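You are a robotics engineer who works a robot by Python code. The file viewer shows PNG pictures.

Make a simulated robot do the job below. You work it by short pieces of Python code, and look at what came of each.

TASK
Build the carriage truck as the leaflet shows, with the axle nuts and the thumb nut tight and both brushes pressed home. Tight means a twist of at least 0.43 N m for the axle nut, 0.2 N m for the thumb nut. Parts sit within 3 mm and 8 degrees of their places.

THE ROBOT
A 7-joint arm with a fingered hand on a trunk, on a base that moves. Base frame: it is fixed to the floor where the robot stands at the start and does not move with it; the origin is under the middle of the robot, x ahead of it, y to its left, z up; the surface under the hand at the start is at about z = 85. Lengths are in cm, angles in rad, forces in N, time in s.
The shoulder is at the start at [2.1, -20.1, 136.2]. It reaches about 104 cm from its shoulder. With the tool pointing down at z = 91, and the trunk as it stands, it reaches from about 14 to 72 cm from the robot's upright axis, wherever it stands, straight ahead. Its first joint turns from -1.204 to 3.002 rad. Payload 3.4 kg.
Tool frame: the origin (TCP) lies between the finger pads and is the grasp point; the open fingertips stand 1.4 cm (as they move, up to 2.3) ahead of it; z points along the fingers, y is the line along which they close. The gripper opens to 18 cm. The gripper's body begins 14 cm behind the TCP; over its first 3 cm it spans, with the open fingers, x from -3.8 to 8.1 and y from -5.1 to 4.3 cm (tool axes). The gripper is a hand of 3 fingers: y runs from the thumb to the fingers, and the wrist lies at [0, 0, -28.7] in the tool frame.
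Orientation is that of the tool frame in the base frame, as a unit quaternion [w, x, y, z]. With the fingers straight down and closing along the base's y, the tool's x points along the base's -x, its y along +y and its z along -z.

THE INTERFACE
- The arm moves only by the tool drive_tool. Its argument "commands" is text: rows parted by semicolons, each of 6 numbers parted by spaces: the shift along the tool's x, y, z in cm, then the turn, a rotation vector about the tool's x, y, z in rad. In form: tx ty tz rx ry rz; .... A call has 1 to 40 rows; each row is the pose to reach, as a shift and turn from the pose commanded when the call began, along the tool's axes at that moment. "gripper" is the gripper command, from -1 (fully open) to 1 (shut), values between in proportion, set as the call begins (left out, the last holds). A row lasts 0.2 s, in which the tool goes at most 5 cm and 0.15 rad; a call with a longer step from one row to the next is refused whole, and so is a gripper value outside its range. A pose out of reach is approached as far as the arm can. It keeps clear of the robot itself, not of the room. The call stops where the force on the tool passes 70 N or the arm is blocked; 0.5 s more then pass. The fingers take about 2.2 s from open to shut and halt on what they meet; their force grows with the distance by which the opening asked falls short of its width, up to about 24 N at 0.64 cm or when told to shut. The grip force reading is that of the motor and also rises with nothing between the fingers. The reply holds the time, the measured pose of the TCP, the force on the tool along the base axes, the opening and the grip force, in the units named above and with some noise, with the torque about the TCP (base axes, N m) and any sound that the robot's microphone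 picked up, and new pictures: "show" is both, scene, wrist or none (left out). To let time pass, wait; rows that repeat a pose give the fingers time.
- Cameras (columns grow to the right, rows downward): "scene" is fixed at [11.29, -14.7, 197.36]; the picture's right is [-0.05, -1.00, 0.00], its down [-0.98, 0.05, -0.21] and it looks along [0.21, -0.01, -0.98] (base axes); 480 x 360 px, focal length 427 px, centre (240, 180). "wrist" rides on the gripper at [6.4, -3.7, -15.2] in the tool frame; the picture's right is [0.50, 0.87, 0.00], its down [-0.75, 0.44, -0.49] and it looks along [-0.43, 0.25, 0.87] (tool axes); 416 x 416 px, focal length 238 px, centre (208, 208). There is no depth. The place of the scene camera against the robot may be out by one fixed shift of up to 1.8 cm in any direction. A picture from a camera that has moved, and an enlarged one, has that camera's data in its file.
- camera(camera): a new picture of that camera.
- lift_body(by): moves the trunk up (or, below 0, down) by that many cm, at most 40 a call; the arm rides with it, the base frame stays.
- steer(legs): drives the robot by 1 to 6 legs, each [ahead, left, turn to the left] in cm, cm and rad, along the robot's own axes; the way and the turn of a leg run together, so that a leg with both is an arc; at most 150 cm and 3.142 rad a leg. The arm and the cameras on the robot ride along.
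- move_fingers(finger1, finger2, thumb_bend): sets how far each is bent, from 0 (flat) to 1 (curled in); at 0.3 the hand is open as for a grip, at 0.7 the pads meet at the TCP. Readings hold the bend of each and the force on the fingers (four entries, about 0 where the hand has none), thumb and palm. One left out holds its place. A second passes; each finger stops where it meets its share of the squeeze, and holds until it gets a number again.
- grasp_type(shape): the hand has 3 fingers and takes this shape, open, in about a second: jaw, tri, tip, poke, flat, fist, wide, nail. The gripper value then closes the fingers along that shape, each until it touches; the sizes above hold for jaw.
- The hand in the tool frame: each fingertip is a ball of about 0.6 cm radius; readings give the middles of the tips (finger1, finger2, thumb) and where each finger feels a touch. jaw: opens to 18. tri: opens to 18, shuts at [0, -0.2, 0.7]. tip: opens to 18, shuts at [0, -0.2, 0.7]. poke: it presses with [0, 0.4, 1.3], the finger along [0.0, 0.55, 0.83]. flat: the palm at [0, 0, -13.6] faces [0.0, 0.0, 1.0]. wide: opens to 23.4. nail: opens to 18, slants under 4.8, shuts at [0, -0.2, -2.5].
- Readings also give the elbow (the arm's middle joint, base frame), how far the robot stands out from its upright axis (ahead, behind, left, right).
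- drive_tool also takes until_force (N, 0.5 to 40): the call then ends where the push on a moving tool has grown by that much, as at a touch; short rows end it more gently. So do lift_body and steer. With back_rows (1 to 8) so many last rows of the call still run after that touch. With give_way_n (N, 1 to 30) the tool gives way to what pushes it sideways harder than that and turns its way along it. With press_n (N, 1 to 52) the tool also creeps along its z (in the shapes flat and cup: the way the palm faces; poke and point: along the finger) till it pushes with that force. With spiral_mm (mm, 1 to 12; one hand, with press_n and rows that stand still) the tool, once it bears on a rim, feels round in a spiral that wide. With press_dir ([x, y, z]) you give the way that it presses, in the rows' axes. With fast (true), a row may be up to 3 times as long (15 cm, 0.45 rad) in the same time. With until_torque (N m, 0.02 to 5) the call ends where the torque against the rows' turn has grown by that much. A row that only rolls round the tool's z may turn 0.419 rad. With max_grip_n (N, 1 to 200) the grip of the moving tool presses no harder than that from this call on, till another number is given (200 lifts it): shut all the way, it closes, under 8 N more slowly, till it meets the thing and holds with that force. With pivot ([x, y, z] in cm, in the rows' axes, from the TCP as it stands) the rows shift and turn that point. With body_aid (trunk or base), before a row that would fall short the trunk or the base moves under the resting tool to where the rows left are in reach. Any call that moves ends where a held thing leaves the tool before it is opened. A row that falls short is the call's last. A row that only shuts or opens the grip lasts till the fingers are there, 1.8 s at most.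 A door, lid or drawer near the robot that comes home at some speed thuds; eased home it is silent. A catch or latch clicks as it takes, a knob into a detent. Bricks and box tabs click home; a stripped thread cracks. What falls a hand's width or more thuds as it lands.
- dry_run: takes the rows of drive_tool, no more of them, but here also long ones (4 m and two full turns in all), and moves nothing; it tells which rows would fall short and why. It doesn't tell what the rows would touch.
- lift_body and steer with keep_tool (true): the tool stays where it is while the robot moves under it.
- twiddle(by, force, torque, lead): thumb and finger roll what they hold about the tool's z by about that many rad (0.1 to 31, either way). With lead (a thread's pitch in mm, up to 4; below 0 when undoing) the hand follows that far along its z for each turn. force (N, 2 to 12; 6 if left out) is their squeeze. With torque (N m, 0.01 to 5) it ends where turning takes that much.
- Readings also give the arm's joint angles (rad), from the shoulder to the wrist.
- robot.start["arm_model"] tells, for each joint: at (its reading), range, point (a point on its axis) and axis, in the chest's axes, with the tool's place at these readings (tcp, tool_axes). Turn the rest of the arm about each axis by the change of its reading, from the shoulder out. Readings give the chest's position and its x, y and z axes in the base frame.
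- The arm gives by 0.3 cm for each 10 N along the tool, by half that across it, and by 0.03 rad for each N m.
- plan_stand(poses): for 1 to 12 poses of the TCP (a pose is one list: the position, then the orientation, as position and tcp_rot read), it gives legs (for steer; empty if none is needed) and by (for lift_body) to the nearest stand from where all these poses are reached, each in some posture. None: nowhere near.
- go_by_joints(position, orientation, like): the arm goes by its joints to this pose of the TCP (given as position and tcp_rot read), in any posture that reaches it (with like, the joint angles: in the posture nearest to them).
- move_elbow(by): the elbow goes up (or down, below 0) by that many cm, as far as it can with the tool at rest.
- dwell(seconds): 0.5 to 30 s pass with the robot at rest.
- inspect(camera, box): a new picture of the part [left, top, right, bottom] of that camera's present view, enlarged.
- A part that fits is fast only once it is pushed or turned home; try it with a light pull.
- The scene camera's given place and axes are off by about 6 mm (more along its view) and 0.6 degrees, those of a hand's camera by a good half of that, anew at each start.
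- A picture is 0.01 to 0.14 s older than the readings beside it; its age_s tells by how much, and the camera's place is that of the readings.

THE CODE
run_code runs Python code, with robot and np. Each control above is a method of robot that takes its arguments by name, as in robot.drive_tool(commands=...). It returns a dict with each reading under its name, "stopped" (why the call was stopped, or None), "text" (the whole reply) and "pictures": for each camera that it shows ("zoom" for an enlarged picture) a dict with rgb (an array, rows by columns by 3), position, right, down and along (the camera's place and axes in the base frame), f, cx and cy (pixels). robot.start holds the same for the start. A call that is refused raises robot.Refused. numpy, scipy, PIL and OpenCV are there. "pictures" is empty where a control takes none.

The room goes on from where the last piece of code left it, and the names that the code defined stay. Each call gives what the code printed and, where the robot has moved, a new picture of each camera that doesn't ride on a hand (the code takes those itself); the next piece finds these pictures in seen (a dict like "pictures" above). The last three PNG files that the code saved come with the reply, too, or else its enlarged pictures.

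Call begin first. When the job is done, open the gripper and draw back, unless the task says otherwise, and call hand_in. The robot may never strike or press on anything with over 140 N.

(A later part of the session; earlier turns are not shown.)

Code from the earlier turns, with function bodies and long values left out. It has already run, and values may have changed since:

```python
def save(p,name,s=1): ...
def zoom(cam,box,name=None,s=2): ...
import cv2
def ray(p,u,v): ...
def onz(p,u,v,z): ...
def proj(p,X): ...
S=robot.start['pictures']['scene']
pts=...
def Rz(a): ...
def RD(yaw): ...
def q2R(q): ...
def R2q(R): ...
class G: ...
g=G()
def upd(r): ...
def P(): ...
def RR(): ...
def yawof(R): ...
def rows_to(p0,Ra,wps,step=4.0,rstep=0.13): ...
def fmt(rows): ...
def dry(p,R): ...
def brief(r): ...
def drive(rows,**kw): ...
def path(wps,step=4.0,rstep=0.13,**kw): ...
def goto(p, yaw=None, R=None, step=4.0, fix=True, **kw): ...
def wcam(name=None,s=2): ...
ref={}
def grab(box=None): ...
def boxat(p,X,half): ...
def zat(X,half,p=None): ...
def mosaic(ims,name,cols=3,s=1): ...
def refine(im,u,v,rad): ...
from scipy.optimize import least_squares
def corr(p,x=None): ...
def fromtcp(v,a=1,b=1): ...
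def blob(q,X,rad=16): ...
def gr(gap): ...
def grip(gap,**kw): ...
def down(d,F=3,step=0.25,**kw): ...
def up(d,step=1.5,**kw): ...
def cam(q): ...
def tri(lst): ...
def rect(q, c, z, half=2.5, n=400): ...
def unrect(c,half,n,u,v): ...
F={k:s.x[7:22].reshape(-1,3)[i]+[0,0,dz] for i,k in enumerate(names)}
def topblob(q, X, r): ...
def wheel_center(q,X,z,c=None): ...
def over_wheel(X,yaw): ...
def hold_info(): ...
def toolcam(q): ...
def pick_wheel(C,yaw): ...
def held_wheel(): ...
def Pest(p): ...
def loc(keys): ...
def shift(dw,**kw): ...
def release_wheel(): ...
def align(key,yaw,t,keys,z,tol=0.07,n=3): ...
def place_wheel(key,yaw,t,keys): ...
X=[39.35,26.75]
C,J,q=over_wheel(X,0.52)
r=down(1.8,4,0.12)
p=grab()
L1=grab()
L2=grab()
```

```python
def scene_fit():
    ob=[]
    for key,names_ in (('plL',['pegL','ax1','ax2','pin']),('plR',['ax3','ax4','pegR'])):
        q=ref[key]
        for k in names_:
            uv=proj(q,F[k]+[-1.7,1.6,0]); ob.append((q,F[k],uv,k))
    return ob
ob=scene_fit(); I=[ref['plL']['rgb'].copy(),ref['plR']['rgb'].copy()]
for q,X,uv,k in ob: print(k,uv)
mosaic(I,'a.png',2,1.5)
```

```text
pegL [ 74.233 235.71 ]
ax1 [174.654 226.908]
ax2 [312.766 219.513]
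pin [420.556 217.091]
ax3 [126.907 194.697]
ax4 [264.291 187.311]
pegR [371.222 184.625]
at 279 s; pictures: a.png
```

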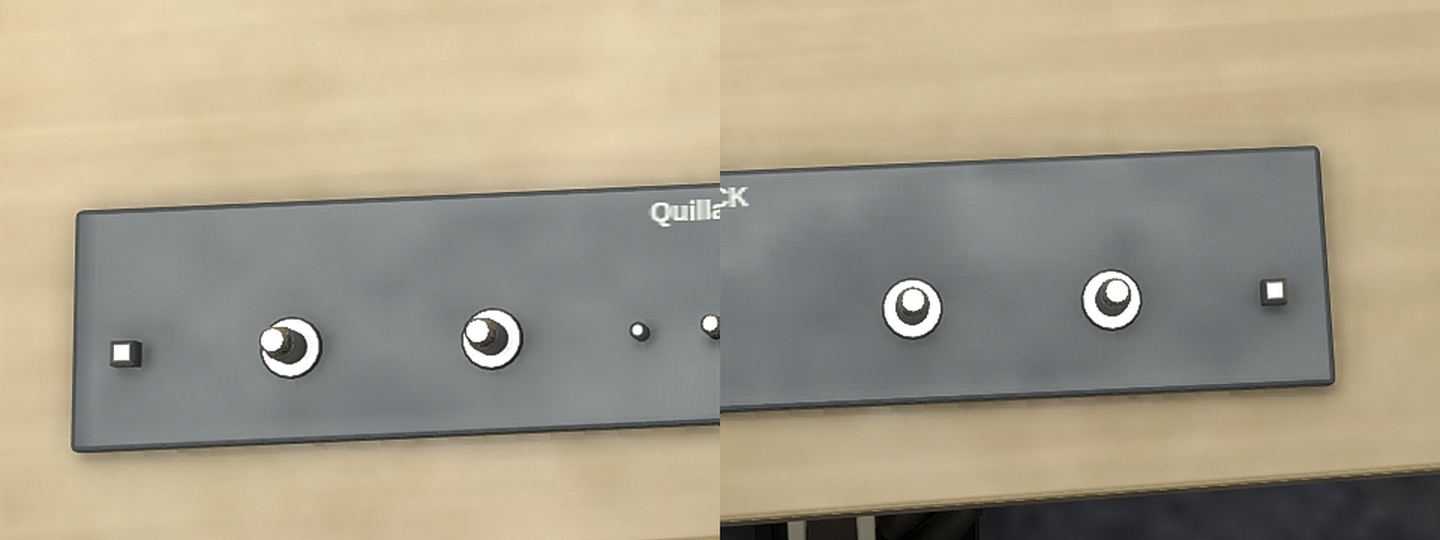

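```python
so=[(ref['plL'],F['pegL'],(121/1.5,353/1.5)),(ref['plL'],F['ax1'],(271/1.5,341.5/1.5)),(ref['plL'],F['ax2'],(478/1.5,331/1.5)),(ref['plL'],F['pin'],(637.5/1.5,329/1.5)),
(ref['plR'],F['ax3'],(192.5/1.5,299.5/1.5)),(ref['plR'],F['ax4'],(397.5/1.5,290.5/1.5)),(ref['plR'],F['pegR'],(555/1.5,290/1.5))]
for X in ([39.695,26.998,86.55],[31.9,33.5,86.55],[32.63,22.37,86.55]):
    C,J,d=wheel_center(None,np.array(X)+[-1.7,1.5,0],86.55,c=ref['wh']); so.append((ref['wh'],np.array(X),tuple(proj(ref['wh'],C))))
def res(x):
    return np.r_[np.concatenate([(proj(corr(q,np.r_[x,0]),X)-uv)/1.0 for q,X,uv in so]),x[:3]/1.5,x[3:]/0.01]
ss=least_squares(res,np.zeros(6)); g.scal=np.r_[ss.x,0]; print(ss.x,ss.fun.round(1))
def scam(q): return corr(q,g.scal)
for k,z in [('w1',86.55),('b1',86.5),('b2',86.5),('n1',85.5),('n2',85.5),('n3',85.5),('n4',85.5),('thumb',87),('sens',87),('ring',87),('open',87),('leafL',85),('leafR',85),('post1',86),('post4',86)]:
    print(k,onz(scam(S),*pts[k],z))
# leaflet: the corner under FROM ABOVE text box top right
print(tri([(cam(L2),((921-707)/1.7,533/1.7)),(scam(S),(150+921/12,60+100/12))]))
print(tri([(cam(L2),((975-707)/1.7,387/1.7)),(scam(S),(232,110))]))
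print(tri([(cam(L1),(461/1.7,521/1.7)),(scam(S),(81,112))]))
```

```text
[ 0.632 -1.075 -0.736  0.009  0.006 -0.01 ] [-0.2 -0.8  0.1 -1.3 -0.6 -0.3 -0.3 -0.   0.3  0.6 -0.2  0.6  0.4 -0.4 -1.6 -1.   0.2  0.9  1.8  1.6  0.4 -0.7 -0.5  0.9  0.6 -1. ]
w1 [48.843 13.381 86.55 ]
b1 [51.437 28.186 86.5  ]
b2 [36.623 -6.034 86.5  ]
n1 [46.999 -2.021 85.5  ]
n2 [ 55.106 -11.336  85.5  ]
n3 [ 63.684 -36.256  85.5  ]
n4 [ 24.701 -38.568  85.5  ]
thumb [ 37.456 -16.918  87.   ]
sens [ 42.369 -55.028  87.   ]
ring [ 49.965 -35.844  87.   ]
open [ 50.    -50.075  87.   ]
leafL [59.276 26.586 85.   ]
leafR [ 58.269 -15.927  85.   ]
post1 [ 45.904 -11.643  86.   ]
post4 [ 46.469 -26.638  86.   ]
(array([ 64.523, -14.938,  97.756]), [array([-0., -0.]), array([-0.,  0.])])
(array([ 57.773, -15.771,  86.051]), [array([-1., -0.]), array([-0.5,  0.2])])
(array([59.368, 26.391, 85.187]), [array([ 1.1, -0.3]), array([ 0.5, -0.6])])
at 279 s; pictures: none, as the robot has not moved
```

```python
X=[48.84,13.5]
goto([42,8,98],0.52)
print(dry([X[0],X[1],86.5],RD(0.52))[:100])
C,J,q=over_wheel(X,0.52)
if C is not None and np.linalg.norm(C[:2]-X)<1:
    pick_wheel(C,0.52); t,J2=held_wheel(); mosaic([J,J2],'b.png')
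    goto([30,0,95],1.0)
    h=place_wheel('ax3',1.0,t,['ax4','pegR','stud','pin'])
else: mosaic([q,J],'a.png')
```

```text
every row is in reach
fingertips at the last pose, as now bent (base frame): [[45.7, 13.6, 86.0], [5
wheel [49.11  13.614 86.55 ] 2.244990313909132
t 287.9 pos [49.03, 13.56, 86.53] yaw 0.518 F [0.8, -0.8, 0.6] T [0.02, -0.01, -0.03] gap 5.89 gf 0.0 stop None
t 289.3 pos [49.03, 13.57, 86.52] yaw 0.518 F [0.3, -0.7, 0.3] T [-0.01, -0.02, 0.0] gap 3.98 gf 8.7 stop None
gap 3.98 gf 8.7 ff [7.4, 7.9, 0.0, 0.0, 8.3, 0.0] tips [[2.34, 1.3, 0.68], [-2.12, 1.38, 0.71], [-0.03, -2.46, 0.68]] touch [[2.02, 1.1, 0.75], [-1.71, 1.1, 0.72], [0.04, -2.05, 0.59]]
t 290.8 pos [49.0, 13.59, 91.55] yaw 0.518 F [0.0, 0.2, -0.2] T [-0.01, -0.01, 0.01] gap 3.97 gf 8.8 stop None
gap 3.97 gf 8.8 ff [7.6, 8.4, 0.0, 0.1, 8.5, 0.0] tips [[2.3, 1.39, 0.66], [-2.1, 1.23, 0.75], [-0.03, -2.46, 0.68]] touch [[2.02, 1.11, 0.7], [-1.77, 1.09, 0.69], [0.01, -2.09, 0.69]]
in hand [ 0.135  0.064 -0.03 ] 2.2427448418608718
offsets [[-0.02, 0.04], [0.55, 0.52], [0.55, 0.25]] Pest [ 21.885 -16.849  91.072]
err [-0.546 -0.348]
offsets [[0.02, -0.03], [-0.18, 0.43], [-0.17, -0.44]] Pest [ 21.285 -17.124  90.967]
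err [0.767 0.198]
offsets [[-0.03, 0.01], [0.37, -0.55], [0.33, 0.13]] Pest [ 22.14  -16.969  90.977]
err [-0.58   0.013]
t 303.0 pos [22.26, -17.0, 90.04] yaw 1.003 F [0.6, -0.3, 1.4] T [-0.01, 0.02, -0.04] gap 4.0 gf 12.1 stop stopped in row 9: the force on the tool changed by as much as was asked; the commanded pose now lies on the row's line, as far along as the tool got
rise 3.5200000000000102
at 303 s; pictures: scene, b.png, a.png
```

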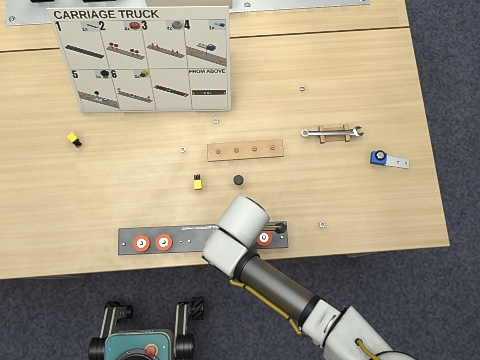

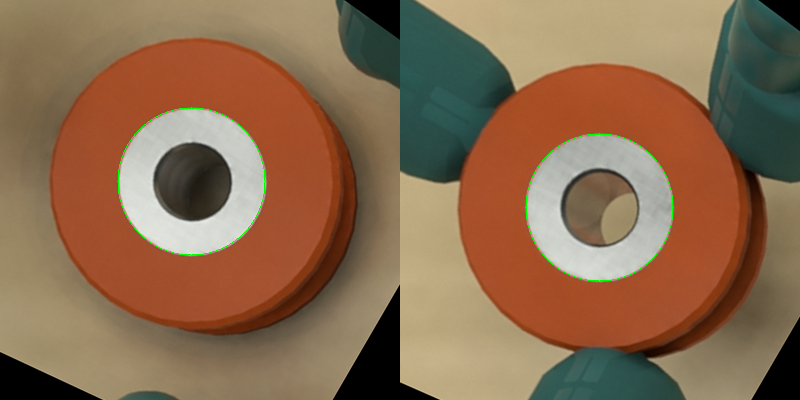

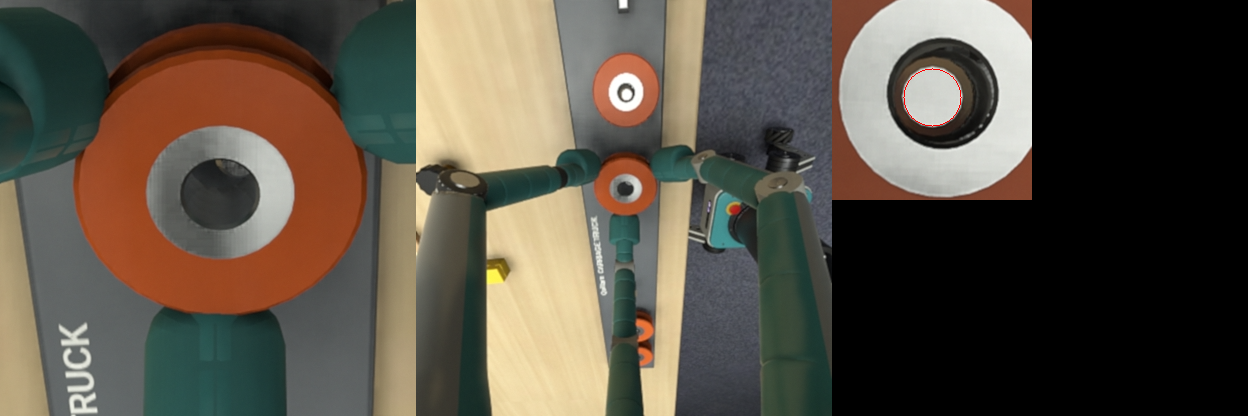

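```python
up(1.0); t,J2=held_wheel(); hold_info()
h=place_wheel('ax3',1.0,t,['ax4'])
```

```text
in hand [ 0.124  0.035 -0.03 ] 2.2257992583476
gap 4.0 gf 12.0 ff [10.9, 11.6, 0.0, 0.0, 12.0, 0.0] tips [[2.2, 1.31, 0.59], [-2.17, 1.15, 0.74], [-0.05, -2.55, 0.59]] touch [[1.97, 1.12, 0.61], [-1.78, 1.08, 0.65], [-0.02, -2.06, 0.55]]
offsets [[0.01, 0.04]] Pest [ 21.817 -17.005  91.006]
err [0.034 0.025]
t 312.6 pos [21.88, -16.9, 87.71] yaw 1.006 F [-0.6, -1.2, 2.2] T [0.02, -0.02, 0.01] gap 3.98 gf 11.9 stop stopped in row 25: the force on the tool changed by as much as was asked; the commanded pose now lies on the row's line, as far along as the tool got
rise 1.1899999999999977
at 313 s; pictures: scene, a.png
```

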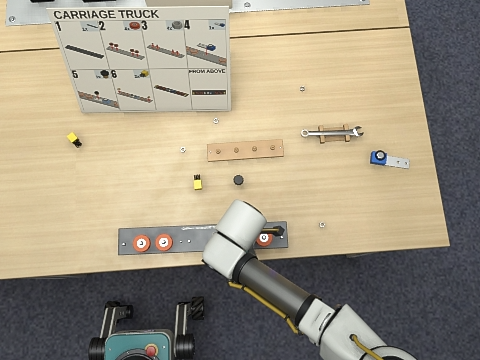

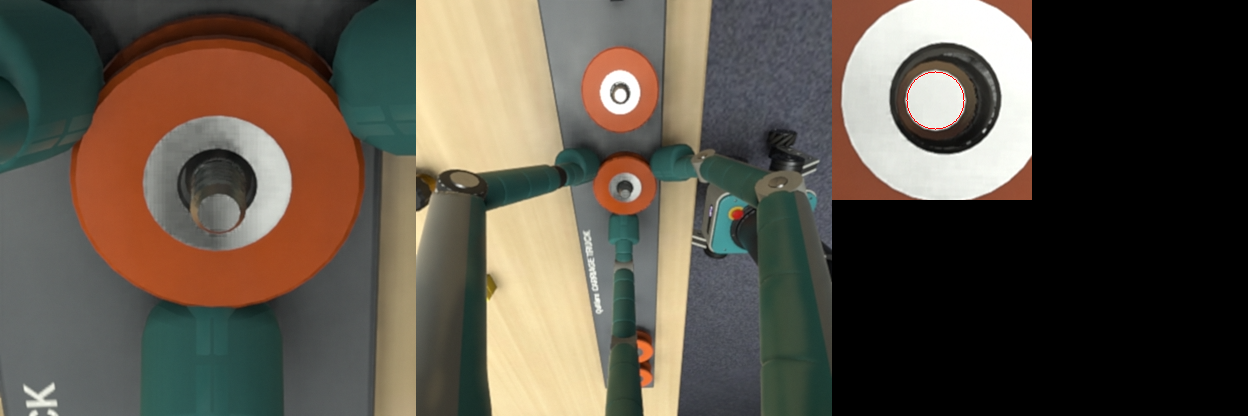

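```python
grip(5.2); up(7,1.0)
goto([16,-21,96],0); p=grab(); a1=zat([21.8,-20,87.5],65,p)
goto([24.7,-38.5,94],0); upd(robot.grasp_type(shape='nail')); grip(2.6)
goto([24.7,-38.5,87.5],0); p=grab(); a2=zat([24.7,-38.5,85.5],35,p)
J=rect(cam(a2),[24.7,-38.5],85.5,1.5,400)
mosaic([a1,a2,J],'a.png')
zoom('scene',[110,205,210,270],'b.png')
```

```text
at 328 s; pictures: scene, a.png, b.png
```

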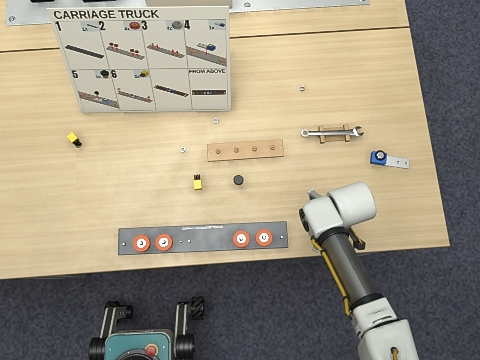

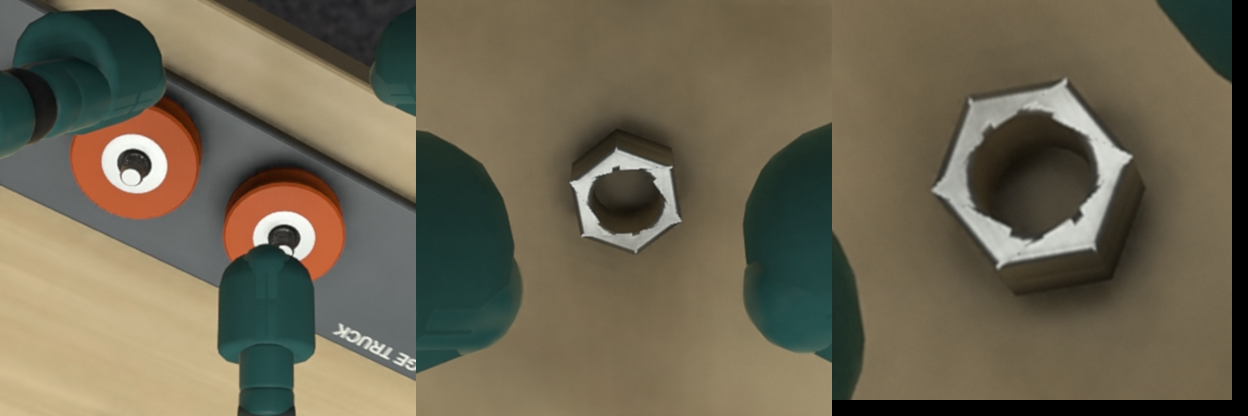

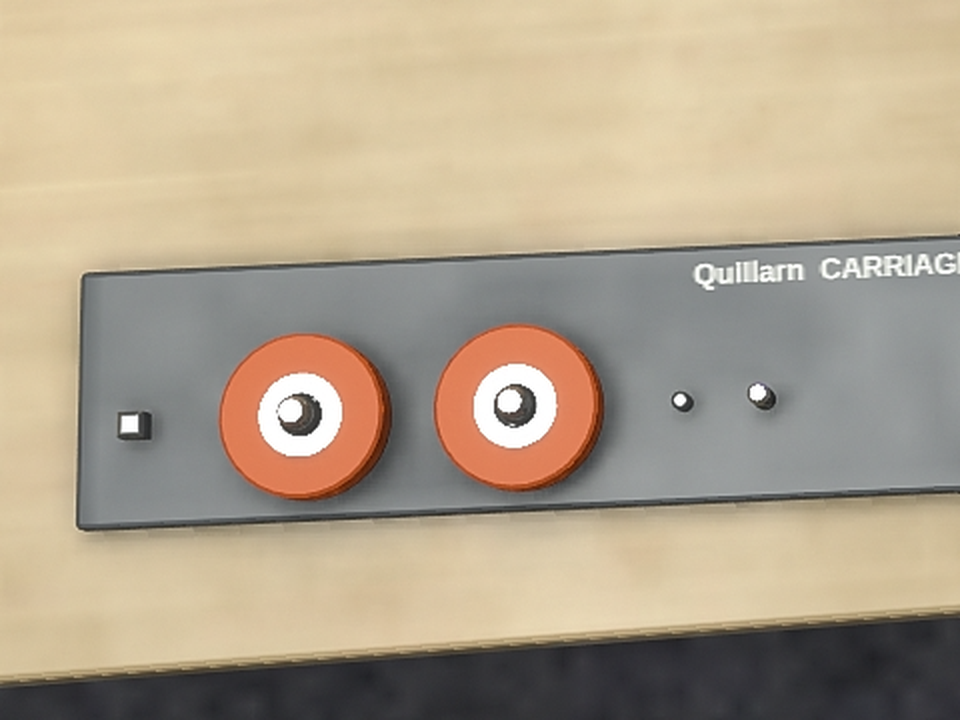

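```python
from scipy import ndimage as ni
def hexfit(c,X,z,af=1.3,half=1.5,n=300,srch=0.6):
    I=rect(c,X,z,half,n); px=2*half/(n-1); gI=cv2.GaussianBlur(I.astype(np.float32).mean(2),(0,0),1.2)
    best=(-1e9,)
    m=95; vv,uu=np.mgrid[-m:m+1,-m:m+1]; xx=-vv*px; yy=-uu*px; rr=np.hypot(xx,yy)
    for a in np.arange(0,60,1.5)*np.pi/180:
        d=np.max([xx*np.cos(a+k*np.pi/3)+yy*np.sin(a+k*np.pi/3) for k in range(6)],0)
        inn=(d<af/2-0.04)&(rr>0.46); out=(d>af/2-0.005)&(d<af/2+0.06); hole=(rr<0.39)&(rr>0.3)
        K=inn/inn.sum()-0.6*out/out.sum()-0.4*hole/hole.sum()
        C=cv2.filter2D(gI,-1,K.astype(np.float32)); w=int(srch/px); C=C[n//2-w:n//2+w,n//2-w:n//2+w]
        v,u=np.unravel_index(C.argmax(),C.shape)
        if C[v,u]>best[0]: best=(C[v,u],u+n//2-w,v+n//2-w,a)
    sc,u,v,a=best; J=I.copy()
    pts_=np.array([[u-np.sin(a+np.pi/6+k*np.pi/3)*af/np.sqrt(3)/px,v-np.cos(a+np.pi/6+k*np.pi/3)*af/np.sqrt(3)/px] for k in range(6)])
    cv2.polylines(J,[pts_.round().astype(np.int32)],True,(255,0,0),1); cv2.circle(J,(int(u),int(v)),int(0.42/px),(0,255,0),1)
    return np.r_[unrect(X,half,n,u,v),z],a,sc,J
ZN=85.5
def look_nut(X,z=ZN):
    p=grab(); q=zat([X[0],X[1],z],35,p); C,a,sc,J=hexfit(cam(q),X,z); print('nut',C,'normal',np.degrees(a),'score',sc); return C,a,J
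def near_yaw(a,y0,per=np.pi/3):
    y=a+np.pi/2; return y+per*np.round((y0-y)/per)
C,a,J=look_nut([24.8,-38.5]); yaw=near_yaw(a,0); print(yaw)
goto([C[0],C[1],85.2],yaw,gripper=gr(2.4))
C2,a2,J2=look_nut(C); print(Pest(grab())); mosaic([J,J2,zat(C2,45)],'a.png')
```

```text
nut [ 24.885 -38.515  85.5  ] normal 10.5 score 117.76053
-0.3403392041388942
nut [ 24.92 -38.58  85.5 ] normal 10.5 score 96.03349
[ 24.959 -38.507  85.216]
at 331 s; pictures: scene, a.png
```

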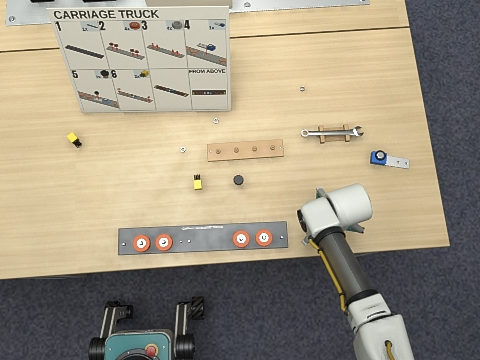

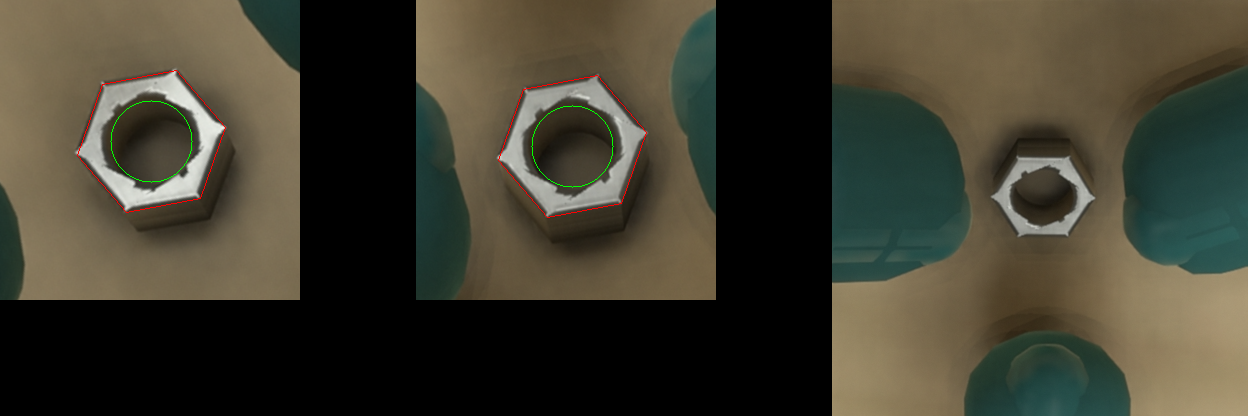

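```python
def pick_nut(C,yaw,f=5):
    pe=Pest(grab()); e=C[:2]-pe[:2]
    shift([e[0],e[1],83.65-pe[2]])
    r=drive([np.zeros(6)]*3,press_n=3); brief(r)
    r=drive([np.zeros(6)],gripper=1,max_grip_n=f,press_n=3); brief(r); hold_info(); g.zg=P()[2]
    r=up(4,0.8); brief(r); hold_info()
pick_nut(C2,yaw)
p=grab(); q=zat(P()+[0,0,2],35,p); mosaic([q,p],'a.png')
```

```text
t 333.3 pos [24.92, -38.58, 83.37] yaw -0.344 F [0.4, 0.2, 0.1] T [0.02, -0.01, -0.01] gap 2.29 gf 0.0 stop None
t 334.9 pos [24.9, -38.6, 83.23] yaw -0.344 F [0.6, 0.0, 2.5] T [-0.02, 0.01, -0.01] gap 1.0 gf 4.9 stop None
gap 1.0 gf 4.9 ff [4.5, 4.7, 0.1, 0.0, 4.5, 0.1] tips [[0.89, 0.49, -2.48], [-0.94, 0.5, -2.56], [0.01, -1.12, -2.45]] touch [[0.52, 0.3, -2.37], [-0.5, 0.37, -2.28], [0.04, -0.63, -2.41]]
t 336.5 pos [24.92, -38.53, 87.01] yaw -0.344 F [-0.5, -0.3, 0.1] T [0.02, -0.03, 0.01] gap 0.88 gf 4.5 stop None
gap 0.88 gf 4.5 ff [3.4, 2.9, 0.1, 0.1, 3.3, 0.0] tips [[0.89, 0.49, -2.48], [-0.72, 0.45, -2.57], [-0.06, -0.99, -2.58]] touch [[0.56, 0.24, -1.98], [-0.46, 0.24, -2.02], [0.06, -0.83, -1.89]]
at 337 s; pictures: scene, a.png
```

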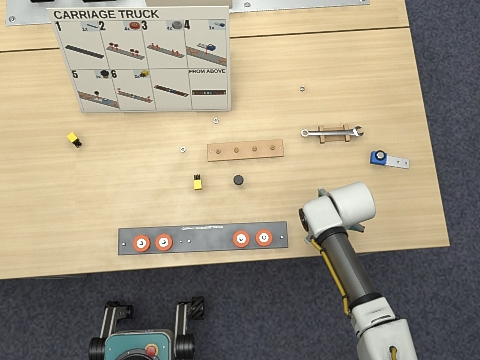

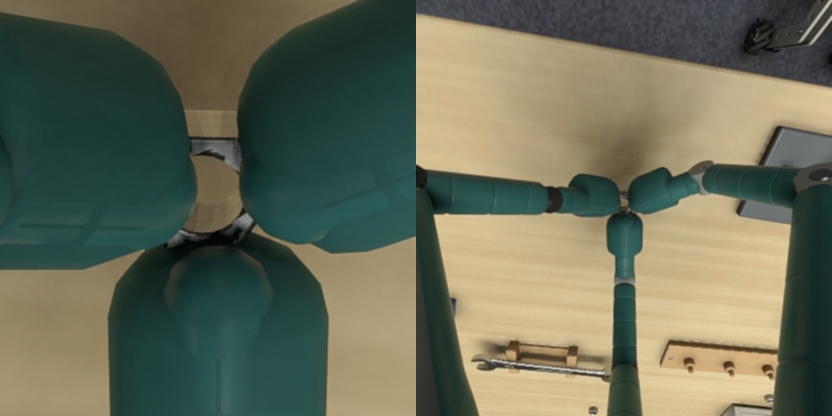

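```python
def tipcen(n=4):
    T=np.mean([upd(robot.dwell(seconds=0.5))['fingertips'] for i in range(n)],0)
    A_=np.c_[2*T[:,:2],np.ones(3)]; x=np.linalg.solve(A_,(T[:,:2]**2).sum(1)); return np.r_[x[:2],T[:,2].mean()],np.sqrt(x[2]+x[0]**2+x[1]**2)
goto([24.9,-38.5,91],yaw,step=2,fix=False)
goto([21.8,-22.8,91],0.52,step=2,fix=False); hold_info()
t,rad=tipcen(); print(t,rad)
p=grab(); q=zat(P()+[0,0,2],30,p)
# the nut in the tool frame, drawn for three heights
ims=[]
for zt in (-2.3,-2.1,-1.9):
    I=cv2.resize(q['rgb'],None,fx=1,fy=1).copy(); tc=toolcam(q)
    for zz,col in ((zt,(255,0,0)),(zt+0.65,(0,255,0))):
        pp=np.array([proj(tc,[t[0]+0.75*np.cos(k*np.pi/3),t[1]+0.75*np.sin(k*np.pi/3),zz]) for k in range(6)])
        cv2.polylines(I,[pp.round().astype(np.int32)],True,col,1)
    ims.append(I)
mosaic(ims,'a.png')
```

```text
gap 0.89 gf 4.9 ff [3.7, 3.5, 0.0, 0.0, 4.1, 0.0] tips [[0.89, 0.49, -2.48], [-0.77, 0.51, -2.37], [-0.06, -0.99, -2.58]] touch [[0.55, 0.24, -1.97], [-0.48, 0.18, -2.04], [-0.01, -0.84, -2.01]]
[ 0.054 -0.018 -2.477] 0.9785135506898045
at 343 s; pictures: scene, a.png
```

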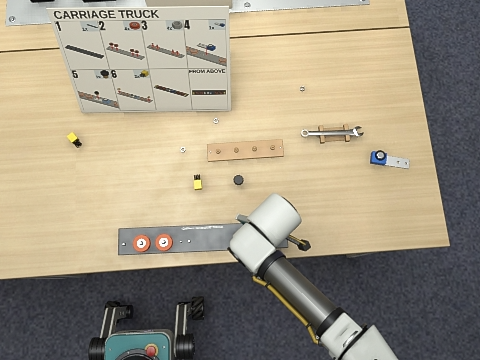

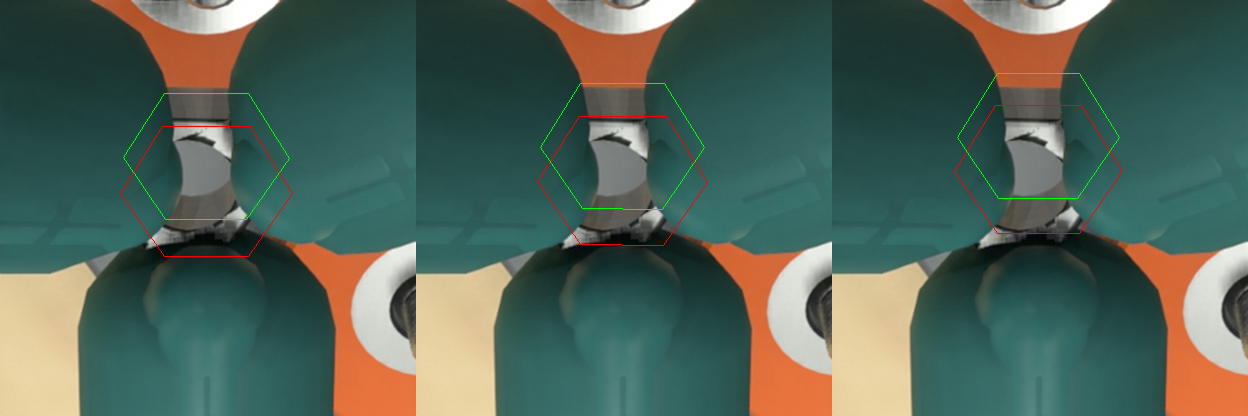

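```python
t=[0.0,-0.17]; yaw=0.52
pats=align('ax4',yaw,t,['ax3'],87.7,tol=0.05,n=4)
p=grab(); q0=zat(P()+[0,0,2],30,p)
r=down(1.2,2.0,0.05); brief(r); r=upd(robot.dwell(seconds=0.7)); print(r['mean force']); hold_info()
p=grab(); q=zat(P()+[0,0,2],30,p); mosaic([q0,q,pats[0]],'a.png')
```

```text
offsets [[0.06, -0.08]] Pest [ 21.674 -22.827  87.729]
err [-0.034  0.21 ]
offsets [[0.02, 0.03]] Pest [ 21.794 -22.657  87.649]
err [-0.114 -0.061]
offsets [[0.08, 0.01]] Pest [ 21.549 -22.702  87.709]
err [0.071 0.004]
offsets [[0.08, 0.01]] Pest [ 21.554 -22.702  87.714]
err [0.066 0.004]
t 352.6 pos [21.6, -22.58, 87.04] yaw 0.522 F [-1.0, 0.6, 0.3] T [-0.01, 0.0, -0.02] gap 0.93 gf 4.5 stop stopped in row 17: the force on the tool changed by as much as was asked; the commanded pose now lies on the row's line, as far along as the tool got
[-0.03, -0.06, 0.18]
gap 0.93 gf 4.7 ff [3.4, 3.9, 0.0, 0.1, 4.6, 0.0] tips [[0.89, 0.49, -2.48], [-0.77, 0.51, -2.37], [-0.06, -0.99, -2.58]] touch [[0.51, 0.19, -1.99], [-0.47, 0.19, -1.96], [-0.12, -0.81, -1.94]]
at 354 s; pictures: scene, a.png
```

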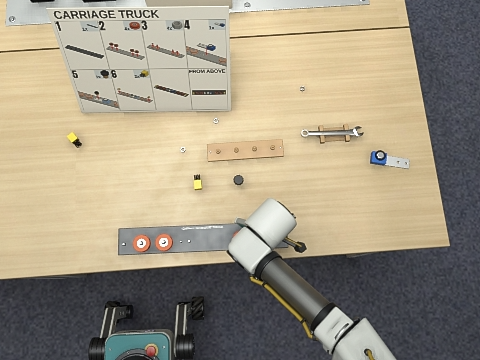

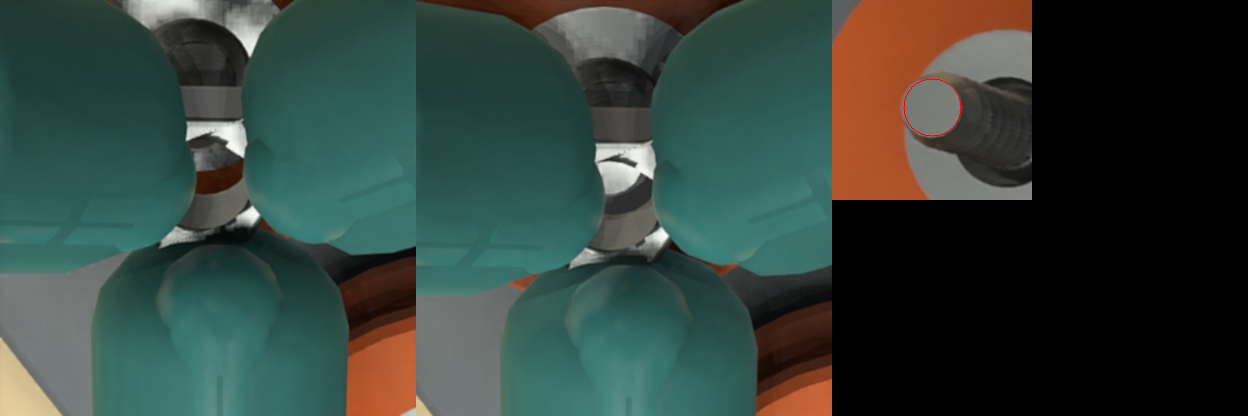

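```python
r=drive([np.zeros(6)]*5,press_n=2.5); brief(r); hold_info()
p=grab(); q0=zat(P()+[0,0,2],30,p)
r=upd(robot.twiddle(by=6.3,force=5,lead=1.25,torque=0.1)); print(r['text'])
p=grab(); q=zat(P()+[0,0,2],30,p); mosaic([q0,q],'a.png')
```

```text
t 355.2 pos [21.69, -22.68, 86.84] yaw 0.522 F [-1.1, -0.8, -0.8] T [0.01, 0.0, 0.02] gap 0.93 gf 5.0 stop None
gap 0.93 gf 5.0 ff [3.5, 4.0, 0.0, 0.0, 5.3, 0.0] tips [[0.89, 0.49, -2.48], [-0.77, 0.51, -2.37], [-0.06, -0.99, -2.58]] touch [[0.49, 0.26, -2.09], [-0.56, 0.2, -1.95], [0.03, -0.82, -1.99]]
time: 375.2
position: [21.91, -22.85, 86.63]
tcp_rot: [-0.002, 0.968, 0.249, 0.001]
wrist_force: [0.9, 0.0, -0.8]
mean force: [-0.12, -0.17, -0.17]
wrist_torque: [-0.03, 0.0, 0.01]
finger_gap: 1.58
finger_force: 0.0
shape: nail
bend: [0.72, 0.72, 0.48]
finger forces: [0.1, 0.0, 0.0, 0.0, 0.0, 0.1]
fingertips: [[1.27, 0.77, -2.53], [-1.27, 0.77, -2.49], [0.01, -1.4, -2.4]]
joint angles: [0.485, 1.283, -0.983, 1.981, 1.124, -1.255, 1.744]
elbow: [-10.2, -35.76, 128.3]
trunk travel left (down, up): [-49.6, 4.6]
robot x, y, heading: [-20.19, 20.49, -0.004]
stands out: [50.8, 27.1, 25.8, 64.9]
chest position: [-19.7, 19.6, 139.08]
chest axes: [[1.0, -0.0046, -0.003], [0.0046, 1.0, 0.0058], [0.003, -0.0058, 1.0]]
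fingers rolled: 6.301
strokes: 3
at 376 s; pictures: scene, a.png
```

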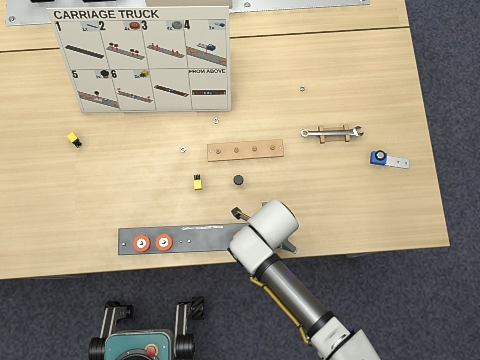

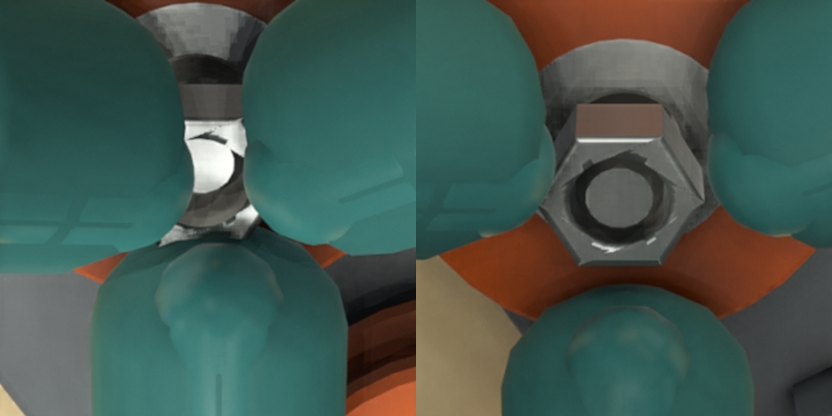

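```python
def syncyaw():
    y=yawof(RR()); j=g.last['joint angles']; 
    est=-0.8-j[6]
    g.yaw=y+2*np.pi*np.round((est-y)/(2*np.pi)); return g.yaw
print(syncyaw())
r=upd(robot.twiddle(by=31,force=6,lead=1.25,torque=0.12)); print(r['text']); print(syncyaw())
p=grab(); q=zat(P()+[0,0,2],30,p); mosaic([q,p],'a.png')
```

```text
-2.638051557655701
time: 409.2
position: [21.64, -23.02, 86.51]
tcp_rot: [-0.004, 0.187, 0.982, -0.002]
wrist_force: [-0.4, -1.6, -0.7]
mean force: [-0.97, -1.9, 0.01]
wrist_torque: [0.05, 0.0, 0.01]
finger_gap: 0.06
finger_force: 6.4
shape: nail
bend: [0.75, 0.75, 0.48]
finger forces: [0.1, 0.0, 0.0, 0.1, 0.1, 0.0]
fingertips: [[0.49, 0.21, -2.65], [-0.57, 0.12, -2.58], [-0.05, -0.68, -2.53]]
joint angles: [0.449, 1.267, -0.93, 1.979, 1.117, -1.288, -0.525]
elbow: [-10.17, -35.63, 127.25]
trunk travel left (down, up): [-49.7, 4.6]
robot x, y, heading: [-20.19, 20.49, -0.004]
stands out: [50.2, 27.1, 25.8, 64.8]
chest position: [-19.81, 19.62, 138.98]
chest axes: [[1.0, -0.0046, -0.003], [0.0046, 1.0, 0.0064], [0.0029, -0.0064, 1.0]]
fingers rolled: 7.156
strokes: 3
stopped: the grip shut on nothing
-0.3763687257504059
at 410 s; pictures: scene, a.png
```

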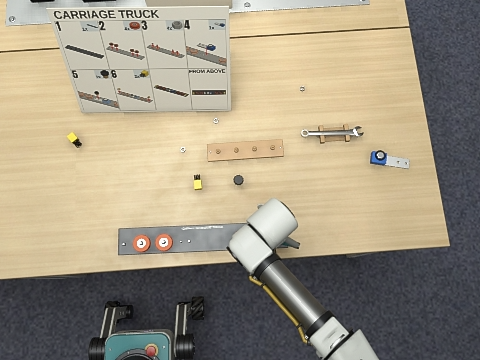

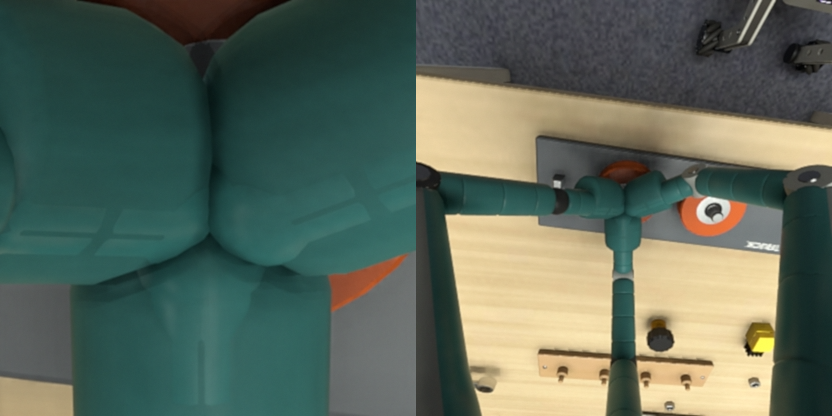

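```python
grip(2.4); up(1.5)
def nutview(key,z):
    p=grab(); q=zat([F[key][0],F[key][1],z],30,p); return q
q=nutview('ax4',88.4)
def nut_on(key,q):
    # height and turn of a nut on an axle, from one wrist picture
    c=cam(q); X,Jt=topblob(q,F[key],0.3); best=None
    return X,Jt
X,Jt=nut_on('ax4',q); print(X)
C,a,sc,J=hexfit(cam(q),F['ax4'],88.66); print(C,np.degrees(a),sc)
mosaic([q,J,Jt],'a.png')
```

```text
[ 21.815 -22.875  88.66 ]
[ 21.785 -22.875  88.66 ] 9.0 93.88697
at 412 s; pictures: scene, a.png
```

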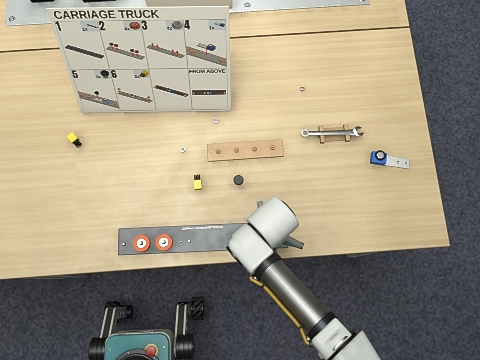

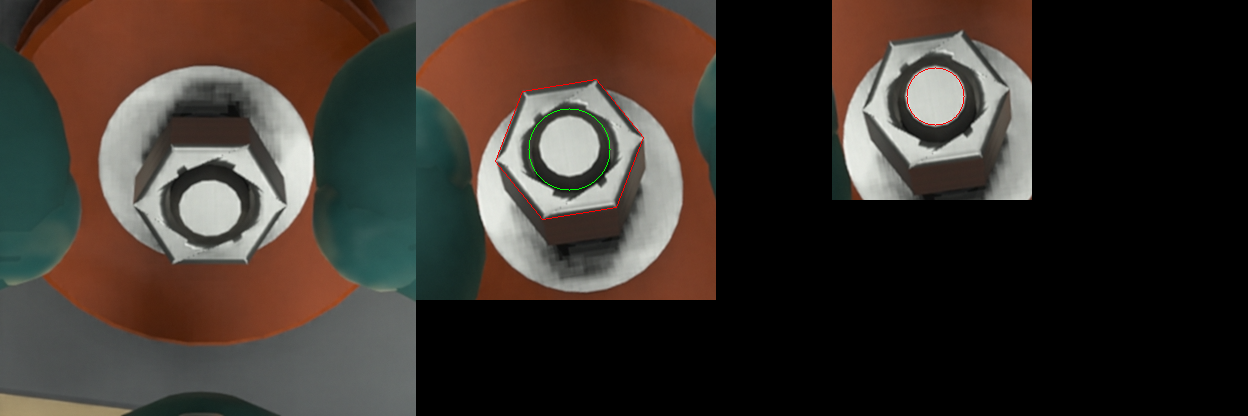

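```python
up(4); upd(robot.grasp_type(shape='tip')); grip(2.2)
yaw=near_yaw(a,1.6); print(yaw)
pats=align('ax4',yaw,[0,0],['ax3'],90.5,tol=0.07,n=3)
r=down(1.8,3,0.08); brief(r); hold_info()
p=grab(); q=zat(F['ax4'],35,p); X,Jt=topblob(q,F['ax4'],0.3); print(X-Pest(p)); mosaic([q,p],'a.png')
```

```text
1.7278759594743862
offsets [[0.03, 0.02]] Pest [ 21.657 -22.815  90.416]
err [ 0.098 -0.04 ]
offsets [[-0.07, 0.09]] Pest [ 21.832 -22.87   90.366]
err [ 0.013 -0.055]
t 428.5 pos [21.82, -22.81, 88.82] yaw 1.721 F [0.2, 1.2, 1.9] T [0.0, 0.0, 0.02] gap 2.17 gf 0.2 stop stopped in row 22: the force on the tool changed by as much as was asked; the commanded pose now lies on the row's line, as far along as the tool got
gap 2.17 gf 0.2 ff [0.2, 0.3, 0.1, 0.0, 0.8, 0.0] tips [[1.6, 0.94, 0.64], [-1.49, 0.92, 0.68], [0.03, -1.69, 0.65]] touch [None, None, [-0.07, -1.91, 1.53]]
[-0.032 -0.015 -0.216]
at 429 s; pictures: scene, a.png
```

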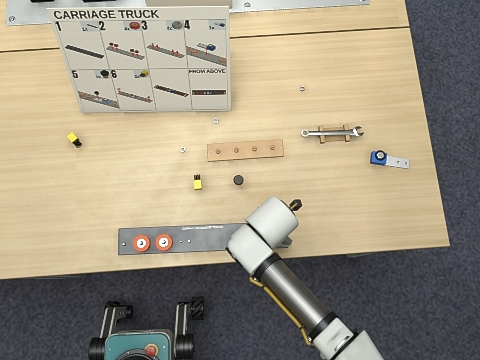

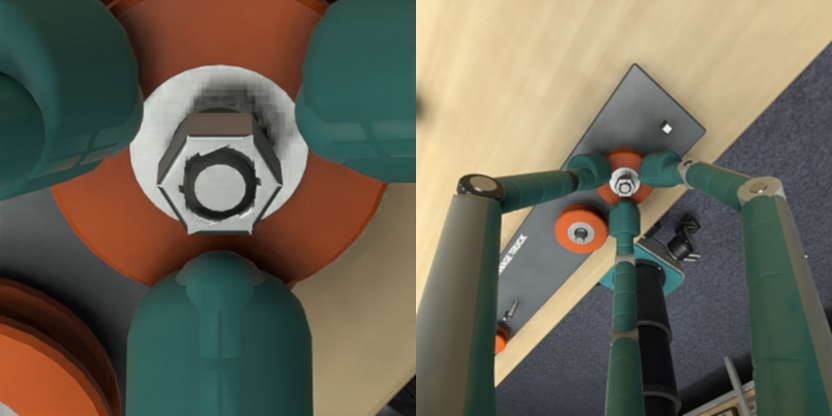

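```python
shift([0,0,0.12])
r=upd(robot.twiddle(by=14,force=6,torque=0.15)); print(r['text']); print(syncyaw())
p=grab(); q=zat(F['ax4'],35,p); mosaic([q,p],'a.png')
```

```text
time: 470.1
position: [21.99, -22.79, 89.44]
tcp_rot: [0.007, 0.99, 0.139, -0.001]
wrist_force: [0.7, -0.1, -0.1]
mean force: [0.3, -0.08, 0.82]
wrist_torque: [0.01, 0.01, -0.02]
finger_gap: 1.87
finger_force: 0.0
shape: tip
bend: [0.66, 0.66, 0.65]
finger forces: [0.0, 0.1, 0.0, 0.0, 0.0, 0.1]
fingertips: [[1.31, 0.77, 0.73], [-1.42, 0.84, 0.79], [0.01, -1.56, 0.67]]
joint angles: [0.141, 1.122, -0.452, 2.023, 1.026, -1.531, 1.888]
elbow: [-12.81, -33.84, 121.71]
trunk travel left (down, up): [-49.7, 4.6]
robot x, y, heading: [-20.19, 20.49, -0.004]
stands out: [49.4, 27.1, 25.8, 63.4]
chest position: [-19.7, 19.62, 139.1]
chest axes: [[1.0, -0.0046, -0.0029], [0.0046, 1.0, 0.0056], [0.0028, -0.0056, 1.0]]
fingers rolled: 13.998
strokes: 5
-2.862634958982186
at 471 s; pictures: scene, a.png
```

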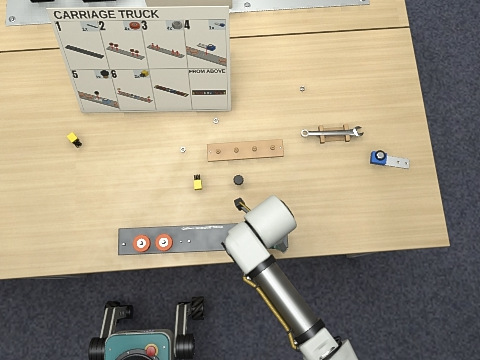

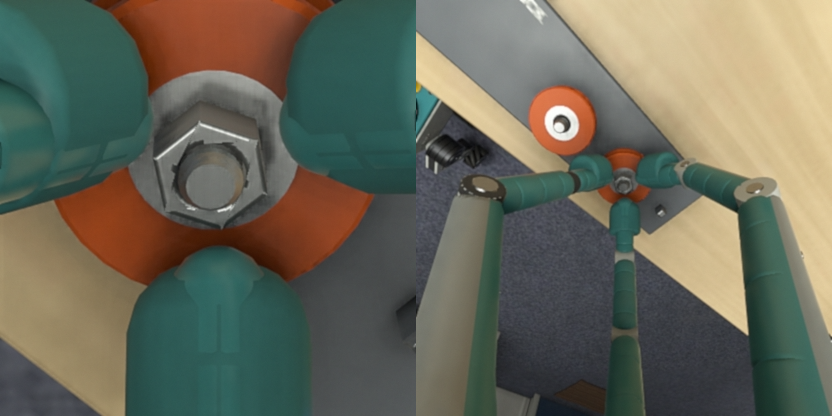

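```python
def spin(dy,step=0.4,pivot=None,**kw):
    # turn the hand by dy in yaw (seen from above, + is counter-clockwise)
    n=max(1,int(np.ceil(abs(dy)/step))); y0=yawof(RR())
    if pivot is not None: kw['pivot']=list(map(float,pivot))
    r=drive([[0,0,0,0,0,-dy*(i+1)/n] for i in range(n)],**kw); syncyaw(); return r
def nut_state(key,zs=np.arange(87.9,88.95,0.1)):
    p=grab(); q=zat([F[key][0],F[key][1],88.4],30,p); c=cam(q)
    X,Jt=topblob(q,F[key],0.3)
    C,a,sc,J=hexfit(c,F[key],88.3)
    # height from parallax against the axle's top
    d=(X-c['position']); dh=d[:2]/np.linalg.norm(d[:2]); tanv=np.linalg.norm(d[:2])/-d[2]
    Xp=X[:2]+dh*tanv*(X[2]-88.3)
    h=88.3+((C[:2]-X[:2])@dh)/tanv
    return X,Pest(p),a,h,sc,J,q
X,pe,a,h,sc,J,q=nut_state('ax4'); print(X,pe,np.degrees(a),h,sc); mosaic([q,J],'a.png')
```

```text
[ 21.966 -22.755  88.66 ] [ 21.941 -22.781  89.403] 25.499999999999996 88.66008903231527 35.464813
at 471 s; pictures: scene, a.png
```

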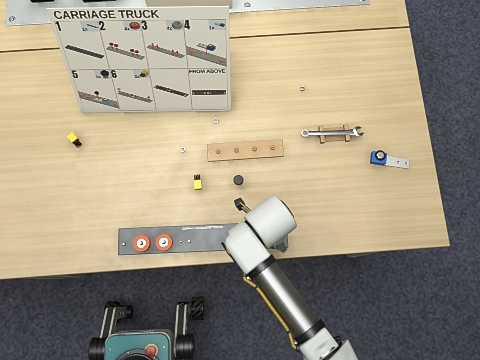

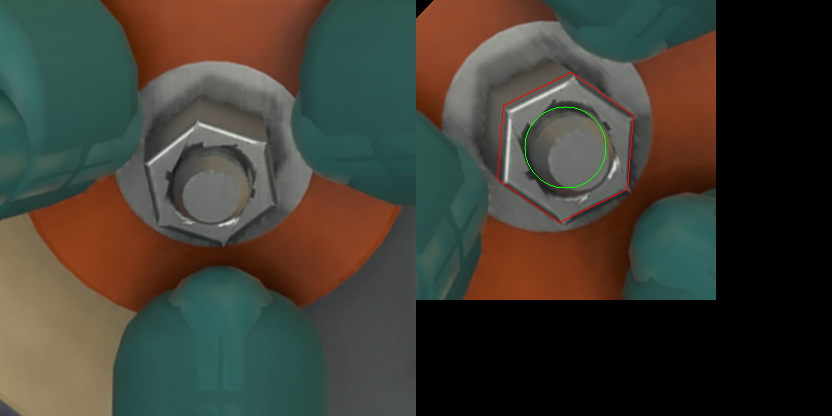

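```python
def seat_hand(key,yaw,gap=2.2,z0=89.35):
    if abs(yaw-g.yaw)>0.3:
        if P()[2]<z0-0.15: shift([0,0,z0-P()[2]])
        d=yaw-g.yaw
        for k in range(2): spin(d/2)
    goto([F[key][0],F[key][1],z0],yaw,gripper=gr(gap))
    pe=Pest(grab()); e=F[key][:2]-pe[:2]
    if np.linalg.norm(e)>0.08: shift([e[0],e[1],0])
    r=down(0.8,2.5,0.08); z=P()[2]
    return z
def stroke(key,a,f=8,tq=0.12,turn=5.24,y0=1.55):
    yaw=near_yaw(a,y0)
    z=seat_hand(key,yaw); shift([0,0,0.06])
    r=drive([np.zeros(6)],gripper=1,max_grip_n=f); gp=r['finger_gap']; y1=g.yaw; st=None
    for k in range(2):
        r=spin(-turn/2,step=0.3,until_torque=tq); st=r['stopped']
        print('  z0 %.2f z %.2f gap %.2f->%.2f turned %.2f'%(z,P()[2],gp,r['finger_gap'],y1-g.yaw),r['wrist_force'],r['wrist_torque'],r['finger forces'],st)
        if st: break
    return y1-g.yaw,st
d,st=stroke('ax4',a,turn=4.19); hold_info()
grip(2.2)
X,pe,a,h,sc,J,q=nut_state('ax4'); print(X,pe,np.degrees(a),h,sc); mosaic([q,J],'a.png')
```

```text
z0 88.98 z 89.17 gap 0.93->0.58 turned 2.09 [-2.5, -0.7, 7.2] [-0.02, 0.02, 0.03] [0.0, 0.0, 0.0, 0.0, 8.9, 0.1] None
  z0 88.98 z 89.43 gap 0.93->0.38 turned 4.19 [-3.9, 3.5, 10.8] [0.06, 0.04, 0.01] [0.0, 0.1, 0.1, 0.0, 11.6, 0.0] None
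gap 0.38 gf 7.7 ff [0.0, 0.1, 0.1, 0.0, 11.6, 0.0] tips [[0.75, -0.58, 0.56], [0.62, 0.27, 0.24], [0.02, -0.4, 0.47]] touch [None, None, [0.2, -0.37, 0.68]]
[ 21.976 -22.775  88.66 ] [ 21.567 -22.852  89.411] 27.0 88.50451725319745 22.614954
at 488 s; pictures: scene, a.png
```

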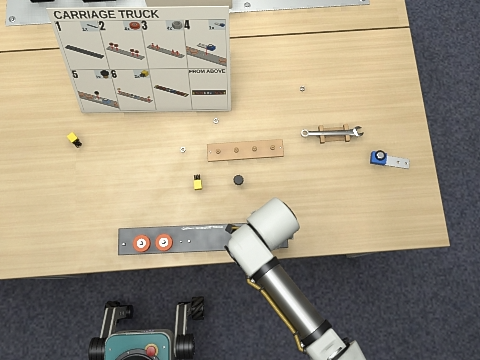

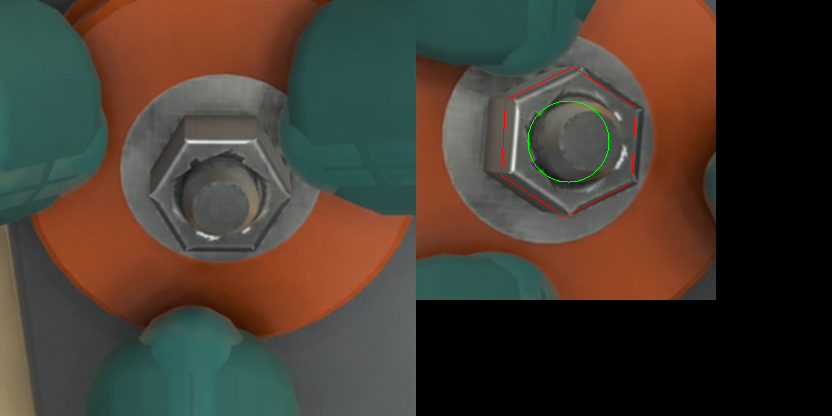

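```python
up(5); upd(robot.grasp_type(shape='nail')); grip(2.3)
def stroke(key,a,f=8,tq=0.12,turn=5.24,y0=1.55,pr=3,z0=86.3):
    yaw=near_yaw(a,y0)
    z=seat_hand(key,yaw,z0=z0,gap=2.3)
    r=drive([np.zeros(6)],gripper=1,max_grip_n=f,press_n=pr); gp=r['finger_gap']; y1=g.yaw; st=None; hold_info()
    for k in range(2):
        r=spin(-turn/2,step=0.3,until_torque=tq,press_n=pr); st=r['stopped']
        print('  z0 %.2f z %.2f gap %.2f->%.2f turned %.2f'%(z,P()[2],gp,r['finger_gap'],y1-g.yaw),r['wrist_force'],r['wrist_torque'],r['finger forces'],st)
        if st: break
    return y1-g.yaw,st
goto([F['ax4'][0],F['ax4'][1],88],near_yaw(a,1.55))
X,pe,a,h,sc,J0,q0=nut_state('ax4'); print(X,pe,np.degrees(a),h,sc)
d,st=stroke('ax4',np.radians(29),turn=4.0,f=6); hold_info()
grip(2.3); up(1.0)
X,pe,a,h,sc,J,q=nut_state('ax4'); print(X,pe,np.degrees(a),h,sc); mosaic([q0,J0,q,J],'a.png',2)
```

```text
[ 21.825 -22.875  88.66 ] [ 21.728 -22.861  87.895] 25.499999999999996 88.34523079984325 44.875023
gap 0.98 gf 6.1 ff [4.6, 5.7, 0.1, 0.1, 7.2, 0.0] tips [[0.9, 0.48, -2.45], [-1.18, 0.57, -2.53], [-0.01, -1.02, -2.65]] touch [[0.49, 0.23, -2.5], [-0.56, 0.4, -2.38], [0.0, -0.66, -2.42]]
  z0 85.74 z 85.53 gap 0.98->0.25 turned 2.00 [-4.2, -2.2, 1.9] [0.04, -0.09, 0.02] [7.1, 5.9, 0.1, 0.0, 0.1, 0.1] stopped in row 7: the held thing left the tool; the commanded pose is now the measured one
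gap 0.25 gf 6.2 ff [7.1, 5.9, 0.1, 0.0, 0.1, 0.1] tips [[0.89, 0.12, -2.62], [-0.67, -0.11, -2.68], [-0.06, -0.39, -2.75]] touch [[0.51, 0.07, -2.57], [-0.41, 0.04, -2.19], None]
[ 21.875 -22.765  88.66 ] [ 21.326 -23.098  86.48 ] 24.0 88.31862246771738 40.03189
at 515 s; pictures: scene, a.png
```

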